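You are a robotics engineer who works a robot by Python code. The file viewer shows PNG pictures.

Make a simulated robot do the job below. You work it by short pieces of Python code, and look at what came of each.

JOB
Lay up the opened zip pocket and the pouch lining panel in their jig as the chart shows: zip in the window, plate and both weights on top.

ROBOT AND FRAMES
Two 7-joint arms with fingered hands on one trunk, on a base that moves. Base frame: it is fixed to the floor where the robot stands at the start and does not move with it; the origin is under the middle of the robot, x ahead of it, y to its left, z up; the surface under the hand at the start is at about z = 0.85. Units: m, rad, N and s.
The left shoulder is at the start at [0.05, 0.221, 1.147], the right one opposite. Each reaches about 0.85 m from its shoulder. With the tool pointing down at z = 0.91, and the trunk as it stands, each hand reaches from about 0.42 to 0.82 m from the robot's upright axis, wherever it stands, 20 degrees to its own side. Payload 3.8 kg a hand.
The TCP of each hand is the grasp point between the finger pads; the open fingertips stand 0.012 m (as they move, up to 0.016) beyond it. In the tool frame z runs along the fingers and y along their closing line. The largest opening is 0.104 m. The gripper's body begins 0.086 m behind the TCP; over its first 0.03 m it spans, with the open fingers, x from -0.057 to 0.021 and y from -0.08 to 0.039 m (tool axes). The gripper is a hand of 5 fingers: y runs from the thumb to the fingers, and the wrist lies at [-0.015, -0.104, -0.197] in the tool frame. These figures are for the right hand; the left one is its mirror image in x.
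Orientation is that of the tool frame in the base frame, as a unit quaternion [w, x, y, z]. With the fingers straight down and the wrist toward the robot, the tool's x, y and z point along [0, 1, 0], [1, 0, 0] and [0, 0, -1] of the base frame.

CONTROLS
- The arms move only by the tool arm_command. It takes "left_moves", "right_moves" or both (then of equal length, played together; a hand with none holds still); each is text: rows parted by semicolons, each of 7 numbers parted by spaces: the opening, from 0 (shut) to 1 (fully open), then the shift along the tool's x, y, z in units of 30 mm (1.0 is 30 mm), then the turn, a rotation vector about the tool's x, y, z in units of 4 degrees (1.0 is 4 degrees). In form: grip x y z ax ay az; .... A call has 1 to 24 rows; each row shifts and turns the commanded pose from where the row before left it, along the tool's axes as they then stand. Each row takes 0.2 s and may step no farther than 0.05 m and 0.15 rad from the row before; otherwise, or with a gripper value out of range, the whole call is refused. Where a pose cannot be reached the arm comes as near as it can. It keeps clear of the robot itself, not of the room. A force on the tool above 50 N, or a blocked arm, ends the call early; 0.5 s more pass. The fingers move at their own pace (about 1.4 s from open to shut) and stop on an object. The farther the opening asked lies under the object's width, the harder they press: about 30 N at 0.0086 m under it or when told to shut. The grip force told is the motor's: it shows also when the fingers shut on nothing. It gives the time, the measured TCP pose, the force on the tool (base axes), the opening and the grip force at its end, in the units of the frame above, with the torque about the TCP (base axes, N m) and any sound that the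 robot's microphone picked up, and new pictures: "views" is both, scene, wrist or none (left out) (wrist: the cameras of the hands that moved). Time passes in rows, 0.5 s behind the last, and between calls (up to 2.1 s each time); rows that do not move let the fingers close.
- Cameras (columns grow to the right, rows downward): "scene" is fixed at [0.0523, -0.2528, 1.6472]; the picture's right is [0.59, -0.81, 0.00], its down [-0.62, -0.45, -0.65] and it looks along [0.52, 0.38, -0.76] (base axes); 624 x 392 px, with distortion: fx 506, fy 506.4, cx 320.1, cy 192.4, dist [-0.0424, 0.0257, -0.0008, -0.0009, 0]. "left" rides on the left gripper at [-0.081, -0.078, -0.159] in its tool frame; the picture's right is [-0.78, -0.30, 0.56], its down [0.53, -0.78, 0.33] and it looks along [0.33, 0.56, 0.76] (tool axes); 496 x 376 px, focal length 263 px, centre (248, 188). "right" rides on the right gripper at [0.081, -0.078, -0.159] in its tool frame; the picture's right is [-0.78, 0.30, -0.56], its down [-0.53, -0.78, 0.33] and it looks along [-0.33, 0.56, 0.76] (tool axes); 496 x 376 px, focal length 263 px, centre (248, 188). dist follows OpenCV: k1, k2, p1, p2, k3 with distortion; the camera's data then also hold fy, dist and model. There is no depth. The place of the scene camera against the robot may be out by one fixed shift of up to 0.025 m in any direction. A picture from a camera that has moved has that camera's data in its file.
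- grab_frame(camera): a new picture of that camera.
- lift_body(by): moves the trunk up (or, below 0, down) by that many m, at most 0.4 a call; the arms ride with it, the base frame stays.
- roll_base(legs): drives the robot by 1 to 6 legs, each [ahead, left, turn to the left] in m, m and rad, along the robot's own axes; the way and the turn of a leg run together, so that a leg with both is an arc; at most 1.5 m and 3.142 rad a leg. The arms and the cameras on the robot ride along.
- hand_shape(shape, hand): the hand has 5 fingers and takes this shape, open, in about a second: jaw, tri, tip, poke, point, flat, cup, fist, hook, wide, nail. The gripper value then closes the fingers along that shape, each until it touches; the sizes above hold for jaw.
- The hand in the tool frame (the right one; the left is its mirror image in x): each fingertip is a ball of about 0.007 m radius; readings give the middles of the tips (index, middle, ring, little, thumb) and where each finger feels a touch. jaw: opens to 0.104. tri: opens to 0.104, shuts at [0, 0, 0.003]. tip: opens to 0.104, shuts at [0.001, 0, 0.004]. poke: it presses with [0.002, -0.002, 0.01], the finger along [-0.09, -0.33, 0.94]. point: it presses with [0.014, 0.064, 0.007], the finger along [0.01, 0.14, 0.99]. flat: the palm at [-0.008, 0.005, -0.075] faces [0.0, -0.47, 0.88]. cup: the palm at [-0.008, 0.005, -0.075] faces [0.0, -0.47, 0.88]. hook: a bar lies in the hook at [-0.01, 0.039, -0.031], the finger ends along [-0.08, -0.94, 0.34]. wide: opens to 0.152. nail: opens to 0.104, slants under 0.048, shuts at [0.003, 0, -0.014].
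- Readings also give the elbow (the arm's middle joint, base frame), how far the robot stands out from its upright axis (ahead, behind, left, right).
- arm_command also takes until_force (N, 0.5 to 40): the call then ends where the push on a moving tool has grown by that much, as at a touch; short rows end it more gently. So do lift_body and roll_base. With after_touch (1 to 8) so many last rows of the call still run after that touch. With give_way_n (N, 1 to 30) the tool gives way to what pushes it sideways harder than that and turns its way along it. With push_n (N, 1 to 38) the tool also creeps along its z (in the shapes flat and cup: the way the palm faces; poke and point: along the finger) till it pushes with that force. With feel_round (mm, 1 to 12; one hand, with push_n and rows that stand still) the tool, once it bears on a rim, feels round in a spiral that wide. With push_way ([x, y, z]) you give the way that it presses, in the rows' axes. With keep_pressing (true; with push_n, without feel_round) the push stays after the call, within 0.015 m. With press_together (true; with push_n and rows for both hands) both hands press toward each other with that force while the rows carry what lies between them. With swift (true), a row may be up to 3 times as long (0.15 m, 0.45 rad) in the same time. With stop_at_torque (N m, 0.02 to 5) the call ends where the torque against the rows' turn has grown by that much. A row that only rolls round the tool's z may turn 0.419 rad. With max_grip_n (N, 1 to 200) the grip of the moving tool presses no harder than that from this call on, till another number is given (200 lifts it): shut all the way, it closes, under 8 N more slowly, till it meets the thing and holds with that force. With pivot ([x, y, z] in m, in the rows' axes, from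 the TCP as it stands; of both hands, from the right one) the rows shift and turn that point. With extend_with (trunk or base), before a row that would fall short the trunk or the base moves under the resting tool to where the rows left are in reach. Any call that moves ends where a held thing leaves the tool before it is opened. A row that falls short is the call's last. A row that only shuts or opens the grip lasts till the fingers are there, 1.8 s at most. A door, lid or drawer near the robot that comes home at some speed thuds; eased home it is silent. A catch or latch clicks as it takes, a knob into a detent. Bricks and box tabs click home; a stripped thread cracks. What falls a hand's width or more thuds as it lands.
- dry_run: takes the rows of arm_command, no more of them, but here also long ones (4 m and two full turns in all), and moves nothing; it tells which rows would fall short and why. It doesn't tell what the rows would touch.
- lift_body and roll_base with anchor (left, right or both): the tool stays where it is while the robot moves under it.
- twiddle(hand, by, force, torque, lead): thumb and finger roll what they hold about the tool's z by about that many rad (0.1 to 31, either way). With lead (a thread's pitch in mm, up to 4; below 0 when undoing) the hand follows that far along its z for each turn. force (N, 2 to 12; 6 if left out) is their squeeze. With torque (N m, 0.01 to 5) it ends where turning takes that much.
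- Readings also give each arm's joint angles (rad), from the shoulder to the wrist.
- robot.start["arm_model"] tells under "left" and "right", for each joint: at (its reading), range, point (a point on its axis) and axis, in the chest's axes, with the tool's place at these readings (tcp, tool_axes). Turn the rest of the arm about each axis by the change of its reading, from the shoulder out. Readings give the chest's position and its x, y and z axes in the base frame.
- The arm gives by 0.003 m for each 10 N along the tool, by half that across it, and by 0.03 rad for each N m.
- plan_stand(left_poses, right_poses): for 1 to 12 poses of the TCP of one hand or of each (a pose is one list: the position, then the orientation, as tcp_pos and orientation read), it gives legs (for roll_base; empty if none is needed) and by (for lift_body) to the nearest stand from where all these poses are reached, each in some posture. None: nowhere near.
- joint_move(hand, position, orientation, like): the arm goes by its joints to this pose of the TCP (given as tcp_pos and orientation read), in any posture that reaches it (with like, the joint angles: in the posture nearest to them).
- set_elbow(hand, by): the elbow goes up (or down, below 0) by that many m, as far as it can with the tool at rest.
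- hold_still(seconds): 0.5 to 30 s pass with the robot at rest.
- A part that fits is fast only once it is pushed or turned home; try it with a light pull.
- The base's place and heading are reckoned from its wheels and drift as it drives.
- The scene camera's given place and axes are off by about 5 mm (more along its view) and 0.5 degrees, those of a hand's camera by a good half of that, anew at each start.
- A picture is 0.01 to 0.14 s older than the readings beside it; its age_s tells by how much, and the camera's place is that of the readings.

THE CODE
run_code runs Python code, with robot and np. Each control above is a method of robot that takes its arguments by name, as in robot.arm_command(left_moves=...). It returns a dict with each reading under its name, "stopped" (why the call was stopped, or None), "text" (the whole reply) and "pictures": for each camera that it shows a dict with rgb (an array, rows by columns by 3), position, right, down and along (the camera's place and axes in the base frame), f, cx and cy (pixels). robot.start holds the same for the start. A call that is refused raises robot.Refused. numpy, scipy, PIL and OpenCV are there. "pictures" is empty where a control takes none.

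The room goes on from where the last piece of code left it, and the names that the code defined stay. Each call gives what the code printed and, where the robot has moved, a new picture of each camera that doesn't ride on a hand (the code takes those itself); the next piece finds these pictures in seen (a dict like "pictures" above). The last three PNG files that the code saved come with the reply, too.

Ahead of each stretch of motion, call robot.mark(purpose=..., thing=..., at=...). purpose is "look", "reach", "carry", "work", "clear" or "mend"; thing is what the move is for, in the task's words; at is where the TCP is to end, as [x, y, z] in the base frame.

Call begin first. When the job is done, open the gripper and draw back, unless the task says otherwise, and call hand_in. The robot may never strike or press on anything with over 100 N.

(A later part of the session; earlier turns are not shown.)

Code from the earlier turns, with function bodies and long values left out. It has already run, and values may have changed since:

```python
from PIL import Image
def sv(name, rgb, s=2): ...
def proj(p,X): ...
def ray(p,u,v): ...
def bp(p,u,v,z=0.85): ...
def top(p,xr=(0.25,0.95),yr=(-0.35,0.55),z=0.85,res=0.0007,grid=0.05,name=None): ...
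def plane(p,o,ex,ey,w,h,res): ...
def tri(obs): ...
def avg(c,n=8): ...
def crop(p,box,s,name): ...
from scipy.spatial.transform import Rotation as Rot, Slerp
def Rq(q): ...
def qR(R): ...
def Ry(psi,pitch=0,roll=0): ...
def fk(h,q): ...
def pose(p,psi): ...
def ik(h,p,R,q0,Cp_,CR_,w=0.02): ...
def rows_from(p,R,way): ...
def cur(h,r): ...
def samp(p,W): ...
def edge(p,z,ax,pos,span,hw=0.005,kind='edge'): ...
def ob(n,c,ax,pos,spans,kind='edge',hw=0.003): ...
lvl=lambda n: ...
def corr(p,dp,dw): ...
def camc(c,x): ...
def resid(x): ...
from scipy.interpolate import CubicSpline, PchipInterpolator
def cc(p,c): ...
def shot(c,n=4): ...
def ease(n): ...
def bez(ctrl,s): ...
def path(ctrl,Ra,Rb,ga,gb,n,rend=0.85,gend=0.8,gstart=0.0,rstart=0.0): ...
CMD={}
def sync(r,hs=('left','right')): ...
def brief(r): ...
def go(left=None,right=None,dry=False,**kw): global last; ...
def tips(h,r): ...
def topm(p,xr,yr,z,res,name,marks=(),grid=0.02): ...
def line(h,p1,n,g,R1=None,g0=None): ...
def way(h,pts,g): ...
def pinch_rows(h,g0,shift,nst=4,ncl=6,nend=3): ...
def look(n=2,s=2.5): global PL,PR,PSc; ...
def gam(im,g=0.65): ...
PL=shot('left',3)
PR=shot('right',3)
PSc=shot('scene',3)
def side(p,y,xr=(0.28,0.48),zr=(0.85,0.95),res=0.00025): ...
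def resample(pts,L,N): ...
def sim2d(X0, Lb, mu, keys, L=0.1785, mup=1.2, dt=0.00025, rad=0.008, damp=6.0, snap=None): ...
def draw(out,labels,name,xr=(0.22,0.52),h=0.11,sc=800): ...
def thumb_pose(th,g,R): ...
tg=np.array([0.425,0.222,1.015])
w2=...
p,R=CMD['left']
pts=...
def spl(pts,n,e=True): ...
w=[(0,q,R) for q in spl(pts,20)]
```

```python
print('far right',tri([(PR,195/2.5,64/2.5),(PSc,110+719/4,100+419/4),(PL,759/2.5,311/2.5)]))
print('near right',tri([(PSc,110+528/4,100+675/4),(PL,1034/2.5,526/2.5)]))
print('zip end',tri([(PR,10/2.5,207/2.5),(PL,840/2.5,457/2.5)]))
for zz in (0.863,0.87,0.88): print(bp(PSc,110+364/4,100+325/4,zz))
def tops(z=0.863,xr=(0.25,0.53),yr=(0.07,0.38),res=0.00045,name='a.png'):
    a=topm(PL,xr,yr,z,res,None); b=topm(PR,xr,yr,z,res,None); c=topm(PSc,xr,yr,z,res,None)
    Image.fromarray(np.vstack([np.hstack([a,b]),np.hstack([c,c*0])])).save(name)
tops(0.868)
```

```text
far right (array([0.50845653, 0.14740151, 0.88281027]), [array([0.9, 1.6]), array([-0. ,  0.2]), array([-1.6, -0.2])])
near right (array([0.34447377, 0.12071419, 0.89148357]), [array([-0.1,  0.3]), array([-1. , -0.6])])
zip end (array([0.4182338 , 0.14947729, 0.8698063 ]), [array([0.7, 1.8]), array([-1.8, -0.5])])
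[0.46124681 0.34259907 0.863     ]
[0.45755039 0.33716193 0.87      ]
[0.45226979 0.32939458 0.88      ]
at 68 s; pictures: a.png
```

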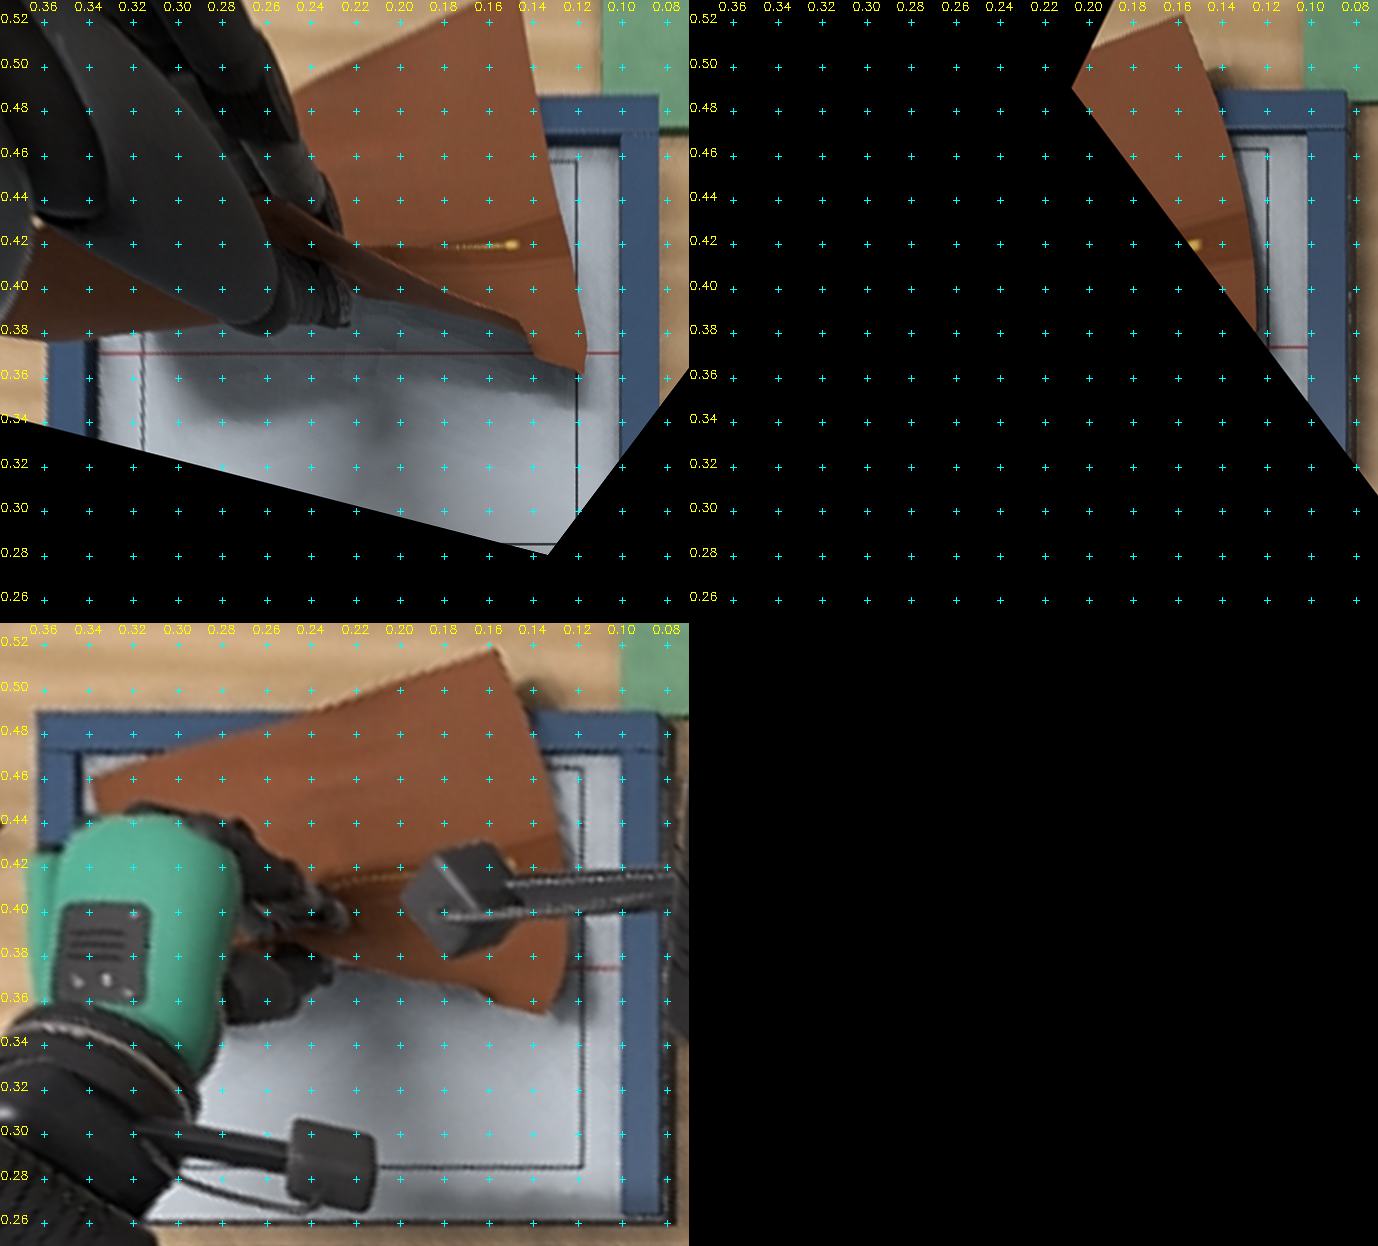

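```python
p,R=CMD['left']
tg=np.array([0.359,0.2225,0.896])
w=path([p,(p+tg)/2,tg],R,Ry(-15,-22),0,0,7,rend=0.9)
if go(w,dry=True):
    robot.mark(purpose='carry',thing='zip pocket',at=list(tg))
    r=go(w); look(1); tops(0.863,name='c.png')
```

```text
every row is in reach
stopped: None t 69.9
left [0.3576 0.222  0.8947] yaw -15.0 z [ 0.356 -0.089 -0.93 ] F [-1.2, -0.3, -0.1] T [0.02, 0.02, -0.01] w 0.0 gf 14.3
   tips [[-0.0037, 0.0038, 0.0034], [0.0118, 0.0016, 0.0053], [0.0279, 0.0004, -0.0001], [0.0432, 0.0015, -0.0116], [0.0008, -0.0077, 0.004]] q [0.429, 1.04, -0.723, 2.482, 0.15, -1.103, 0.988]
right [ 0.3698 -0.0619  0.9612] yaw 0.0 z [ 0.  0. -1.] F [-0.7, -0.1, -0.8] T [-0.01, 0.01, -0.01] w 0.0955 gf 0.2
   tips [[0.0001, 0.0536, 0.0041], [-0.0081, -0.0043, -0.0474], [-0.0246, -0.0071, -0.0562], [-0.0375, -0.0082, -0.0624], [0.0003, -0.0544, 0.0032]] q [1.531, 1.112, -1.349, 2.327, -2.192, 1.435, -1.925]
   left joints allow a turn about the tool's z of [4.363, -1.571]
at 70 s; pictures: scene, a.png, b.png, c.png
```

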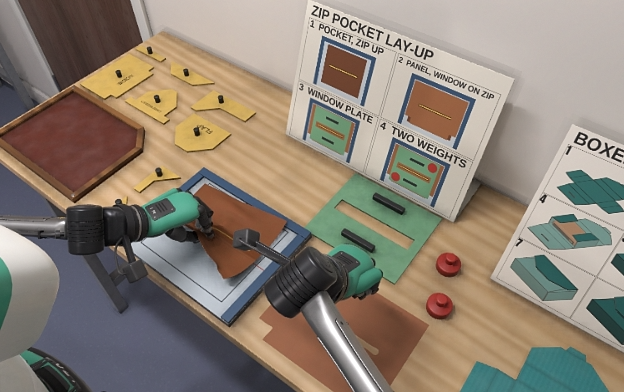

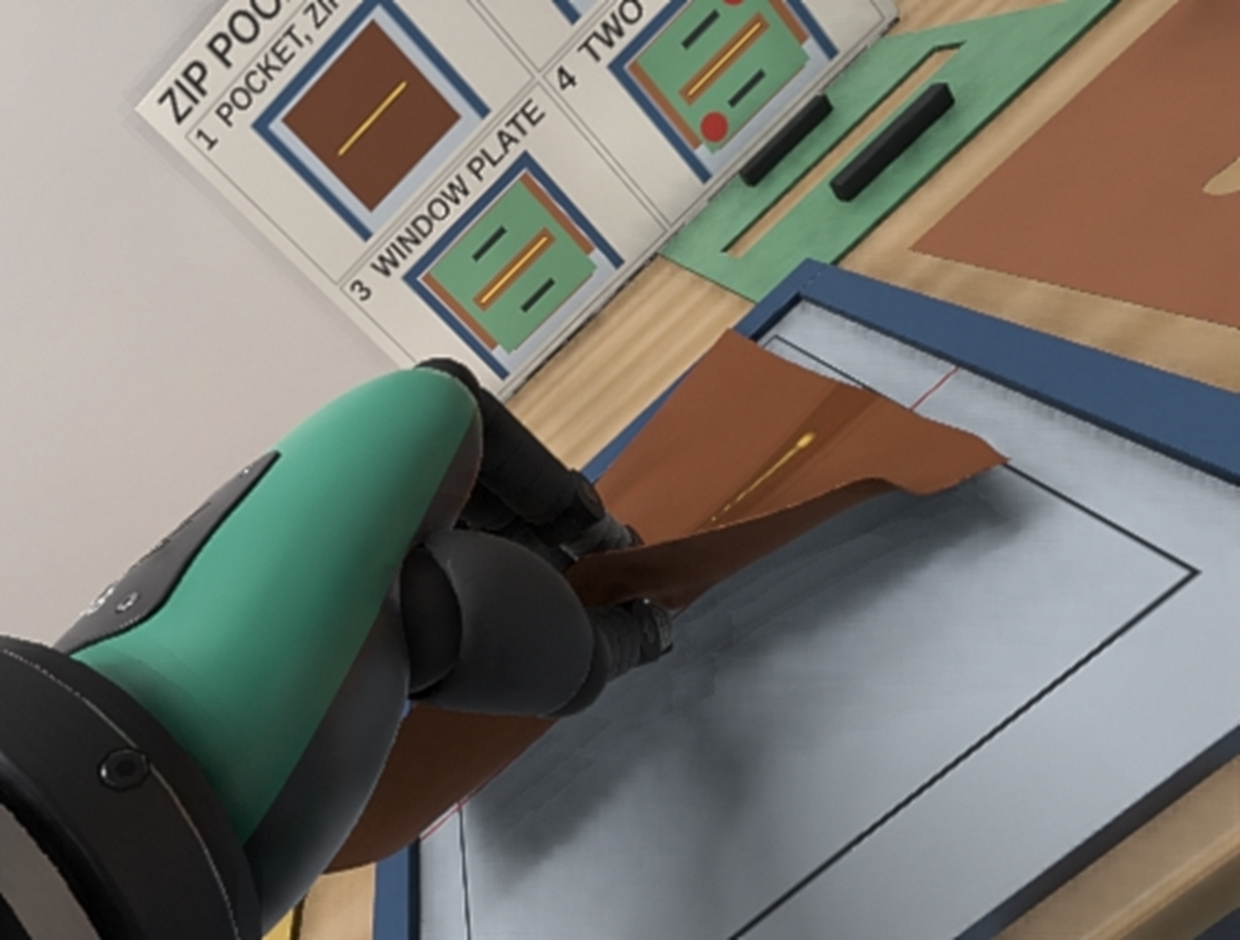

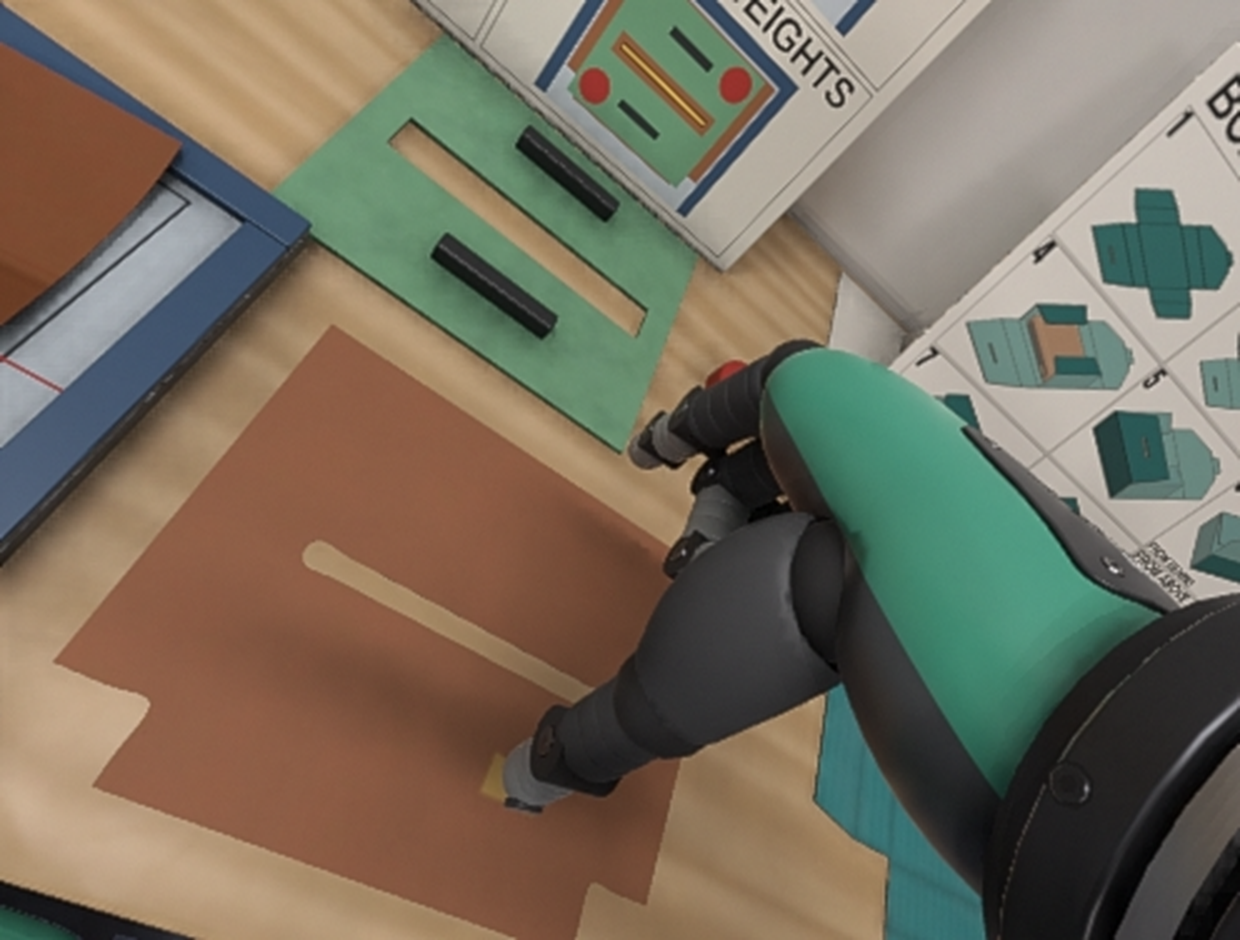

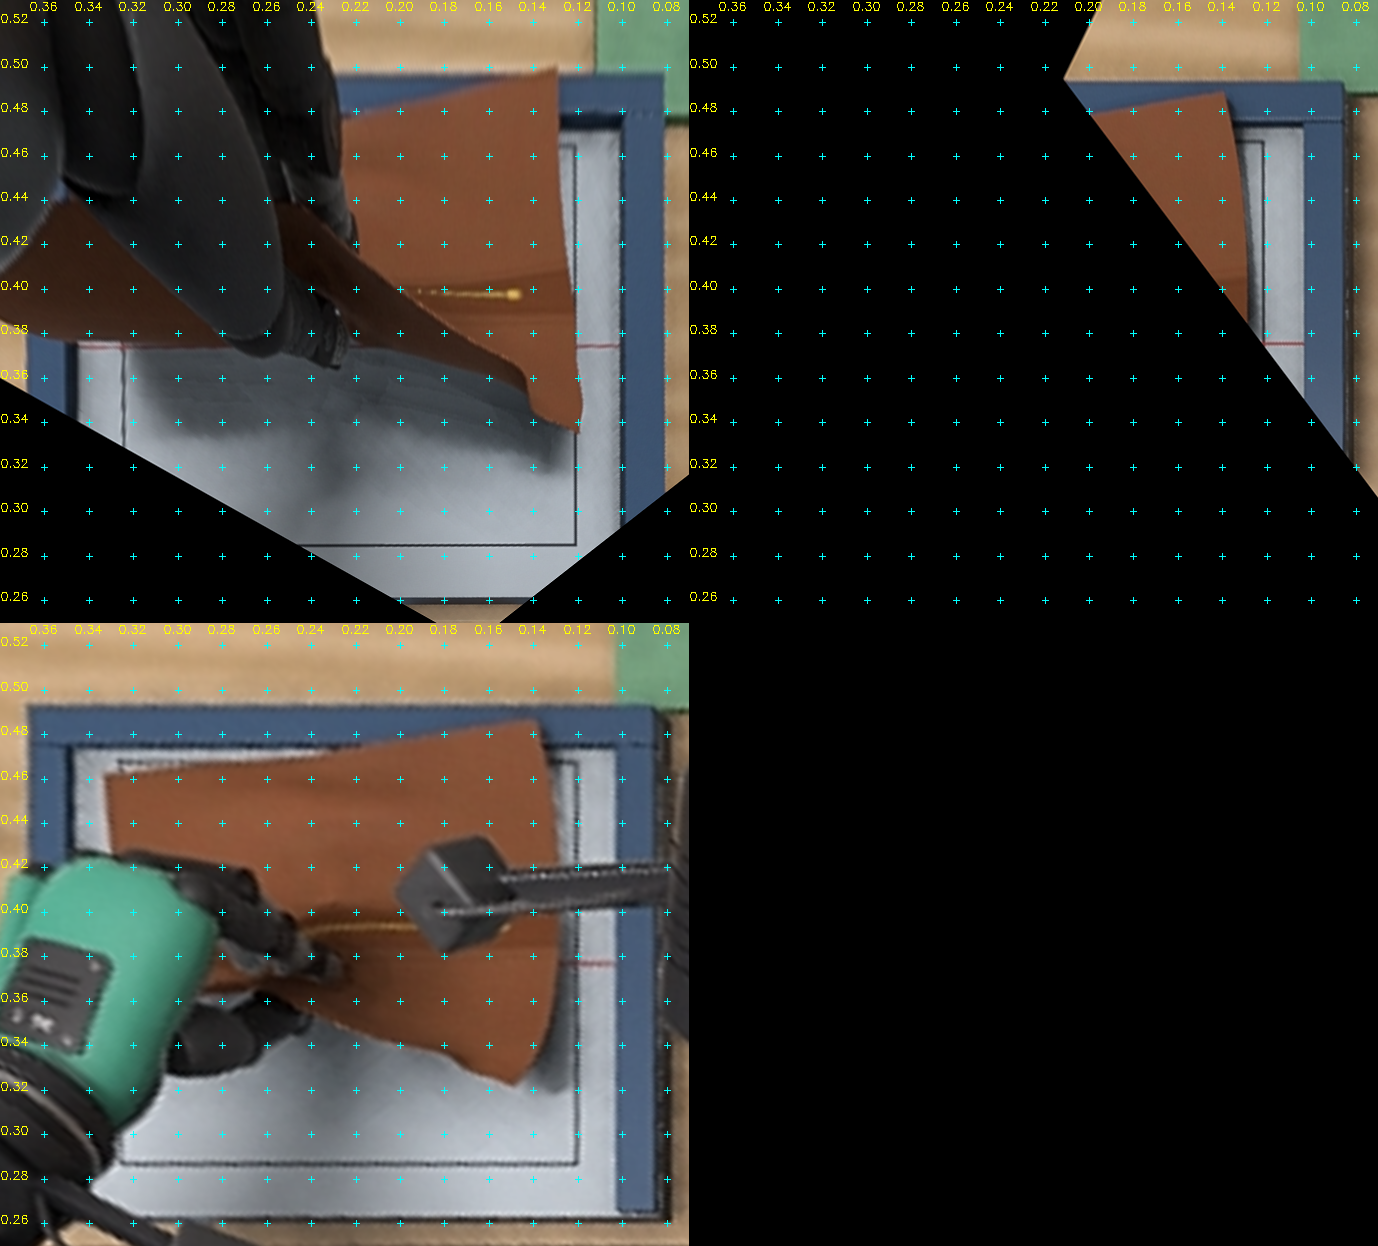

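```python
p,R=CMD['left']
tg=np.array([0.3555,0.224,0.896])
w=path([p,(p+tg)/2,tg],R,Ry(-24,-16),0,0,5,rend=1.0)
if go(w,dry=True):
    robot.mark(purpose='carry',thing='zip pocket',at=list(tg))
    r=go(w); look(1); tops(0.863,name='c.png')
```

```text
every row is in reach
stopped: None t 71.3
left [0.3565 0.223  0.8932] yaw -23.8 z [ 0.247 -0.111 -0.963] F [-1.3, -0.6, 0.6] T [-0.01, 0.01, 0.03] w 0.0 gf 13.9
   tips [[-0.0037, 0.0038, 0.0034], [0.0118, 0.0016, 0.0053], [0.0279, 0.0004, -0.0001], [0.0432, 0.0015, -0.0116], [0.0008, -0.0077, 0.004]] q [0.524, 1.112, -0.707, 2.436, 0.473, -1.011, 0.798]
right [ 0.3699 -0.0619  0.9611] yaw 0.0 z [ 0.  0. -1.] F [0.3, -0.1, 0.1] T [0.01, -0.01, 0.01] w 0.0955 gf 0.1
   tips [[0.0001, 0.0536, 0.0041], [-0.0081, -0.0043, -0.0474], [-0.0246, -0.0071, -0.0562], [-0.0375, -0.0082, -0.0624], [0.0003, -0.0544, 0.0032]] q [1.531, 1.112, -1.349, 2.327, -2.192, 1.435, -1.925]
   left joints allow a turn about the tool's z of [4.014, -1.571]
at 71 s; pictures: scene, a.png, b.png, c.png
```

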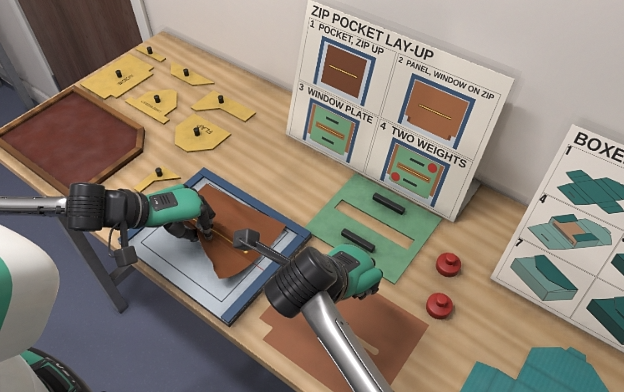

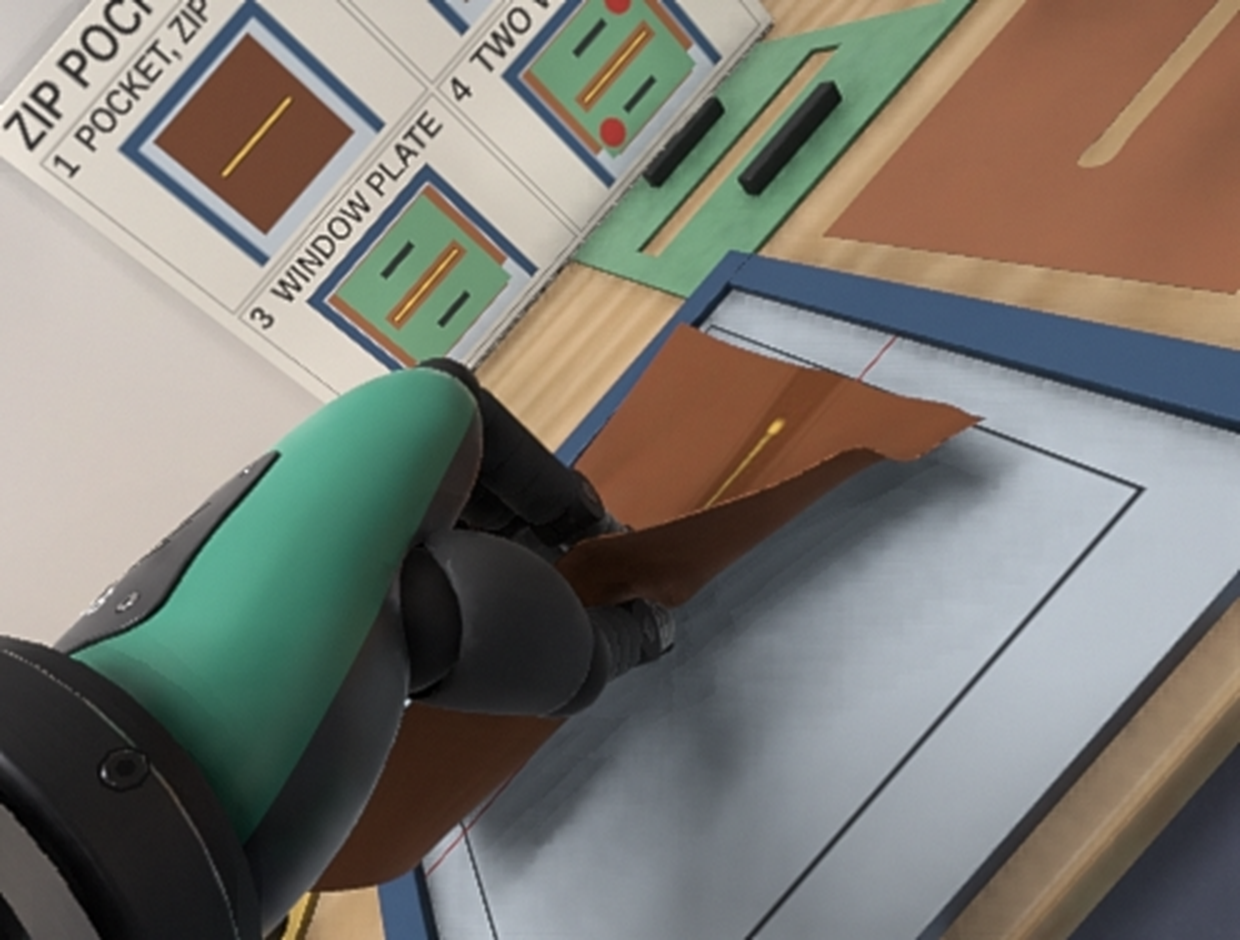

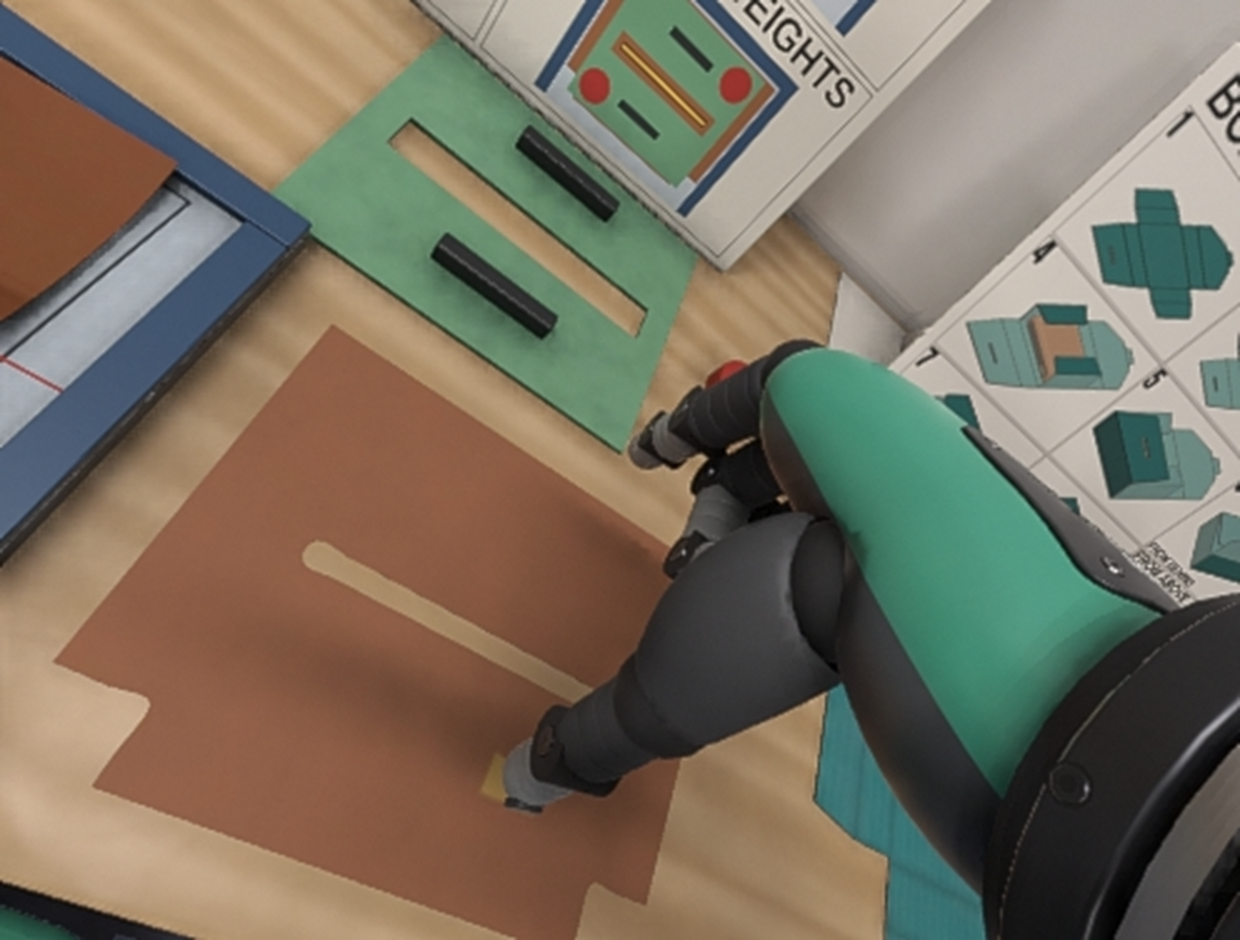

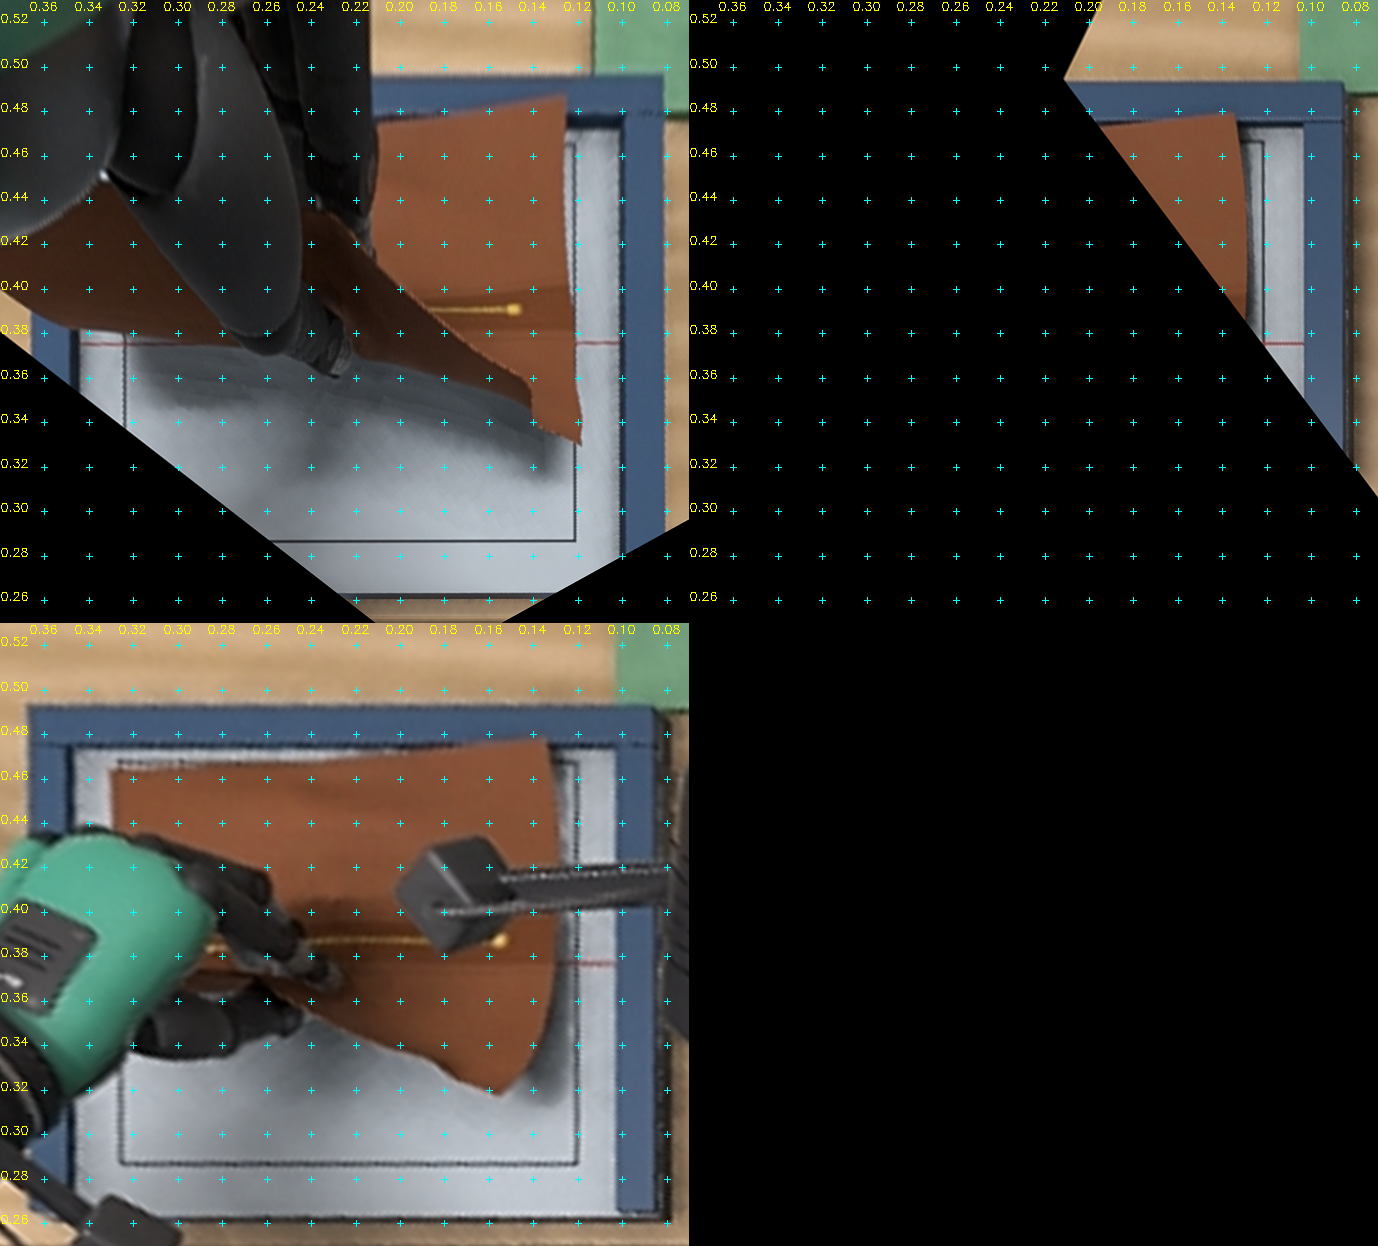

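```python
p,R=CMD['left']
tg=np.array([0.322,0.232,0.90])
sl=Slerp([0,1],Rot.from_matrix([R,Ry(-20,-2)]))
gs=[0.12,0.26,0.4,0.54,0.68,0.82,0.95,1,1]; ss=[0,0.05,0.15,0.3,0.45,0.62,0.8,0.93,1]
w=[(g,p+(tg-p)*s,sl(s).as_matrix()) for g,s in zip(gs,ss)]
if go(w,dry=True):
    robot.mark(purpose='clear',thing='zip pocket',at=list(tg))
    r=go(w); look(2); tops(0.863,name='b.png')
```

```text
every row is in reach
stopped: None t 74.2
left [0.3222 0.2323 0.8963] yaw -20.1 z [ 0.028 -0.005 -1.   ] F [0.1, 0.5, -0.5] T [0.0, -0.02, -0.01] w 0.0963 gf 0.1
   tips [[-0.0053, 0.0538, 0.0042], [0.011, 0.058, 0.0038], [0.0269, 0.0589, 0.0007], [0.0428, 0.0557, -0.0187], [0.0004, -0.0583, 0.0018]] q [0.656, 1.038, -0.716, 2.459, 0.698, -1.36, 0.782]
right [ 0.3698 -0.0619  0.9612] yaw 0.0 z [ 0.001 -0.001 -1.   ] F [0.0, -0.6, -0.4] T [-0.04, 0.0, 0.01] w 0.0955 gf 0.0
   tips [[0.0001, 0.0536, 0.0041], [-0.0081, -0.0043, -0.0474], [-0.0246, -0.0071, -0.0562], [-0.0375, -0.0082, -0.0624], [0.0003, -0.0544, 0.0032]] q [1.531, 1.112, -1.349, 2.327, -2.192, 1.435, -1.925]
   left joints allow a turn about the tool's z of [4.014, -1.92]
at 74 s; pictures: scene, a.png, c.png, b.png
```

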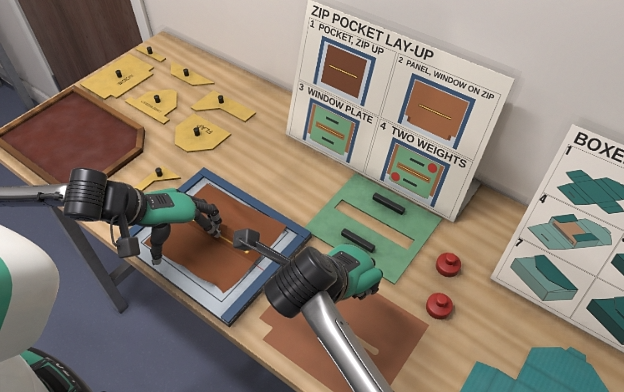

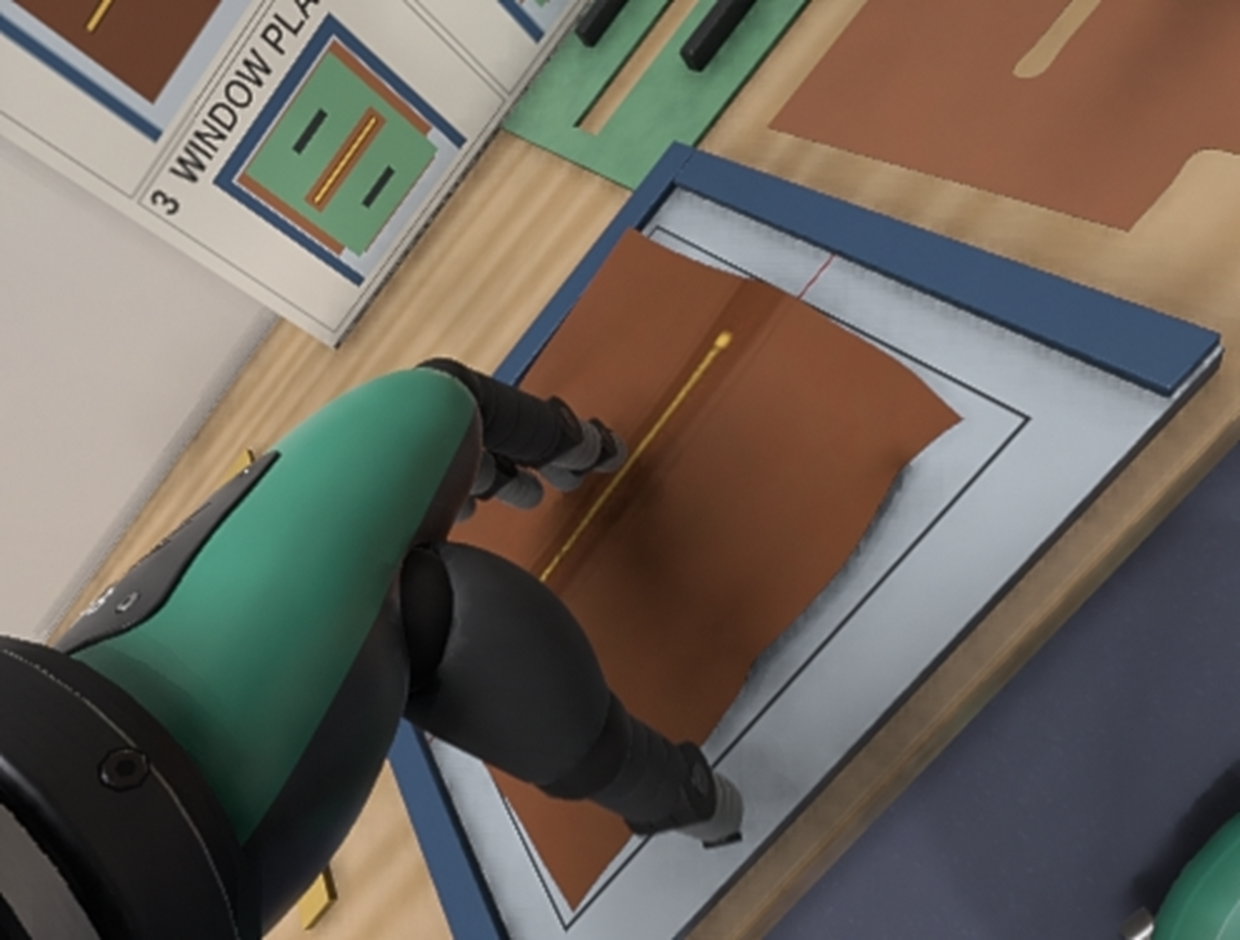

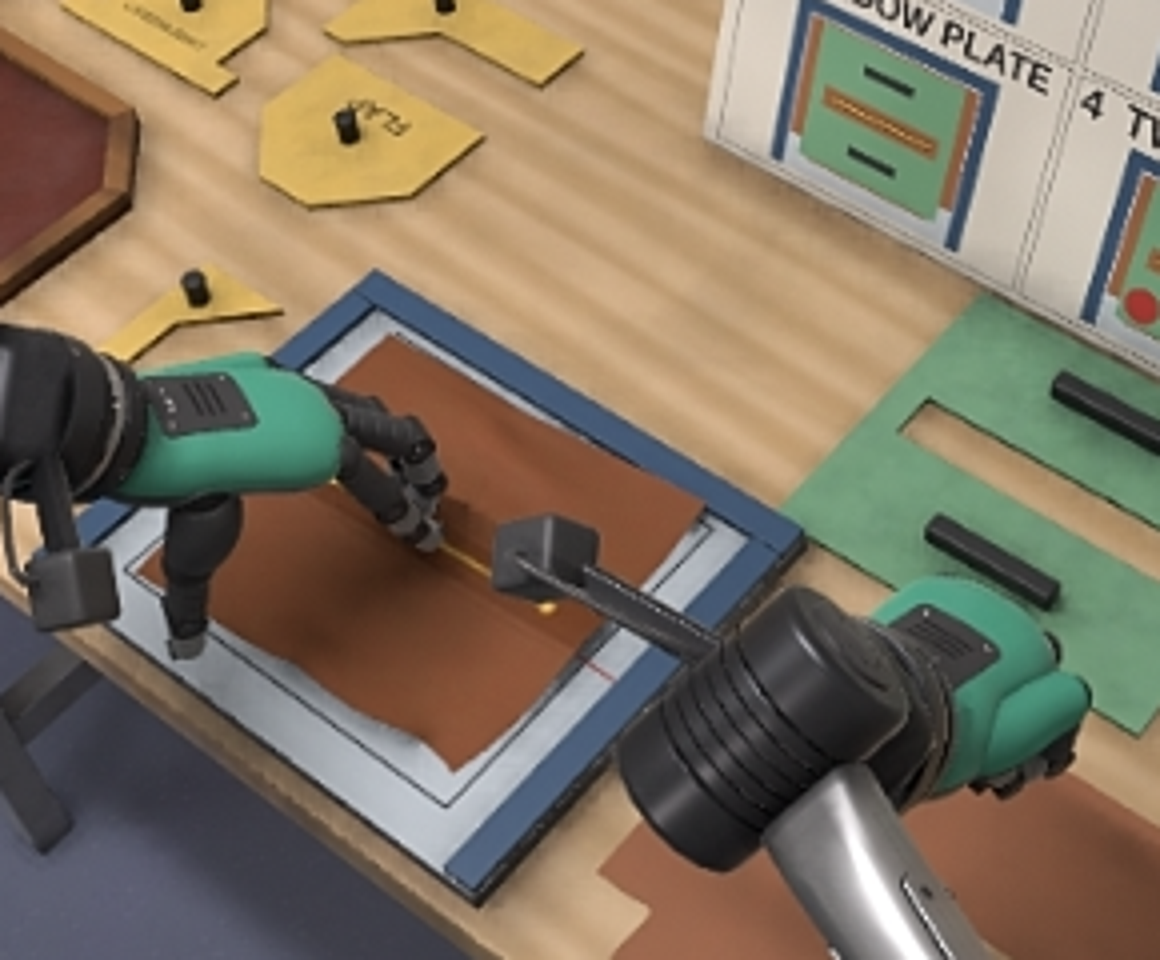

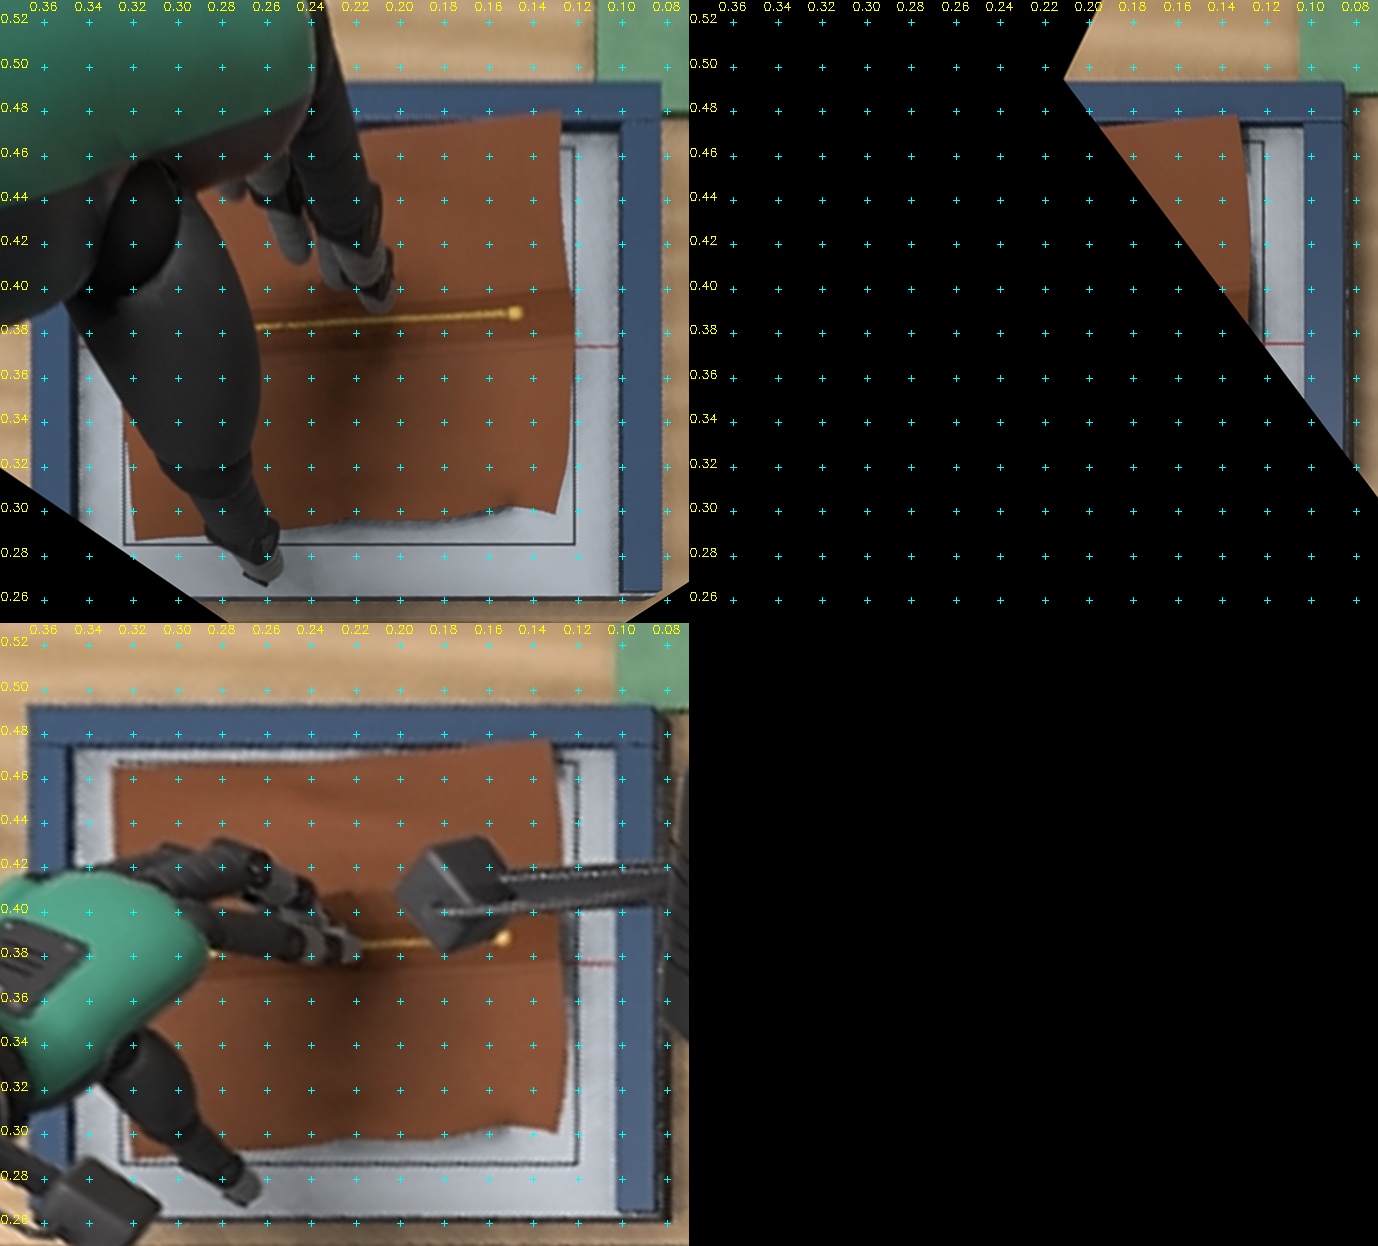

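```python
p,R=CMD['left']
tg=np.array([0.384,0.222,0.884])
w=path([p,p+[0.03,-0.004,0.008],tg+[0,0,0.012],tg],R,Ry(-10,-0.3),1,1,6)
robot.mark(purpose='reach',thing='zip pocket',at=[0.384,0.222,0.872])
if go(w,dry=True):
    r=go(w)
    r=go(way('left',[[tg[0],tg[1],z_] for z_ in (0.879,0.876,0.873,0.870,0.867,0.864)],1.0),until_force=2.0)
    look(2); tops(0.861,name='b.png')
```

```text
every row is in reach
stopped: None t 76.1
left [0.3831 0.2232 0.8824] yaw -9.7 z [ 0.002  0.001 -1.   ] F [-0.6, -1.1, -0.8] T [0.01, 0.02, 0.0] w 0.0969 gf 0.1
   tips [[-0.0053, 0.0538, 0.0042], [0.0106, 0.0588, 0.0037], [0.0269, 0.0589, 0.0007], [0.0426, 0.0572, -0.0194], [-0.0003, -0.0589, 0.0014]] q [0.784, 0.829, -0.815, 2.224, 0.588, -1.473, 0.853]
right [ 0.3698 -0.0618  0.9612] yaw 0.0 z [ 0.  0. -1.] F [0.2, 0.0, -0.1] T [-0.05, 0.02, -0.02] w 0.0955 gf 0.1
   tips [[0.0001, 0.0536, 0.0041], [-0.0081, -0.0043, -0.0474], [-0.0246, -0.0071, -0.0562], [-0.0375, -0.0082, -0.0624], [0.0003, -0.0544, 0.0032]] q [1.534, 1.112, -1.347, 2.327, -2.189, 1.436, -1.925]
   left joints allow a turn about the tool's z of [3.84, -0.698]
stopped: stopped in row 4 (left hand): the force on the tool changed by as much as was asked; the commanded pose now lies on the row's line, as far along as the tool got t 77.4
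left [0.3847 0.2244 0.8736] yaw -9.7 z [ 0.006  0.002 -1.   ] F [-0.2, 0.0, 0.4] T [-0.02, -0.02, 0.02] w 0.0968 gf 0.1
   tips [[-0.0063, 0.0545, 0.0036], [0.0106, 0.0588, 0.0037], [0.0269, 0.0589, 0.0007], [0.0426, 0.0572, -0.0194], [-0.0003, -0.0589, 0.0014]] q [0.77, 0.829, -0.822, 2.215, 0.567, -1.454, 0.855]
right [ 0.3699 -0.0619  0.9611] yaw 0.0 z [ 0.  0. -1.] F [-0.2, -0.6, 0.3] T [0.0, 0.01, 0.01] w 0.0955 gf 0.0
   tips [[0.0001, 0.0536, 0.0041], [-0.0081, -0.0043, -0.0474], [-0.0246, -0.0071, -0.0562], [-0.0375, -0.0082, -0.0624], [0.0003, -0.0544, 0.0032]] q [1.534, 1.112, -1.347, 2.327, -2.189, 1.436, -1.925]
   left joints allow a turn about the tool's z of [3.84, -0.698]
   stopped in row 4 (left hand) the force on the tool changed by as much as was asked; the commanded pose now lies on the row's line, as far along as the tool got
at 78 s; pictures: scene, a.png, c.png, b.png
```

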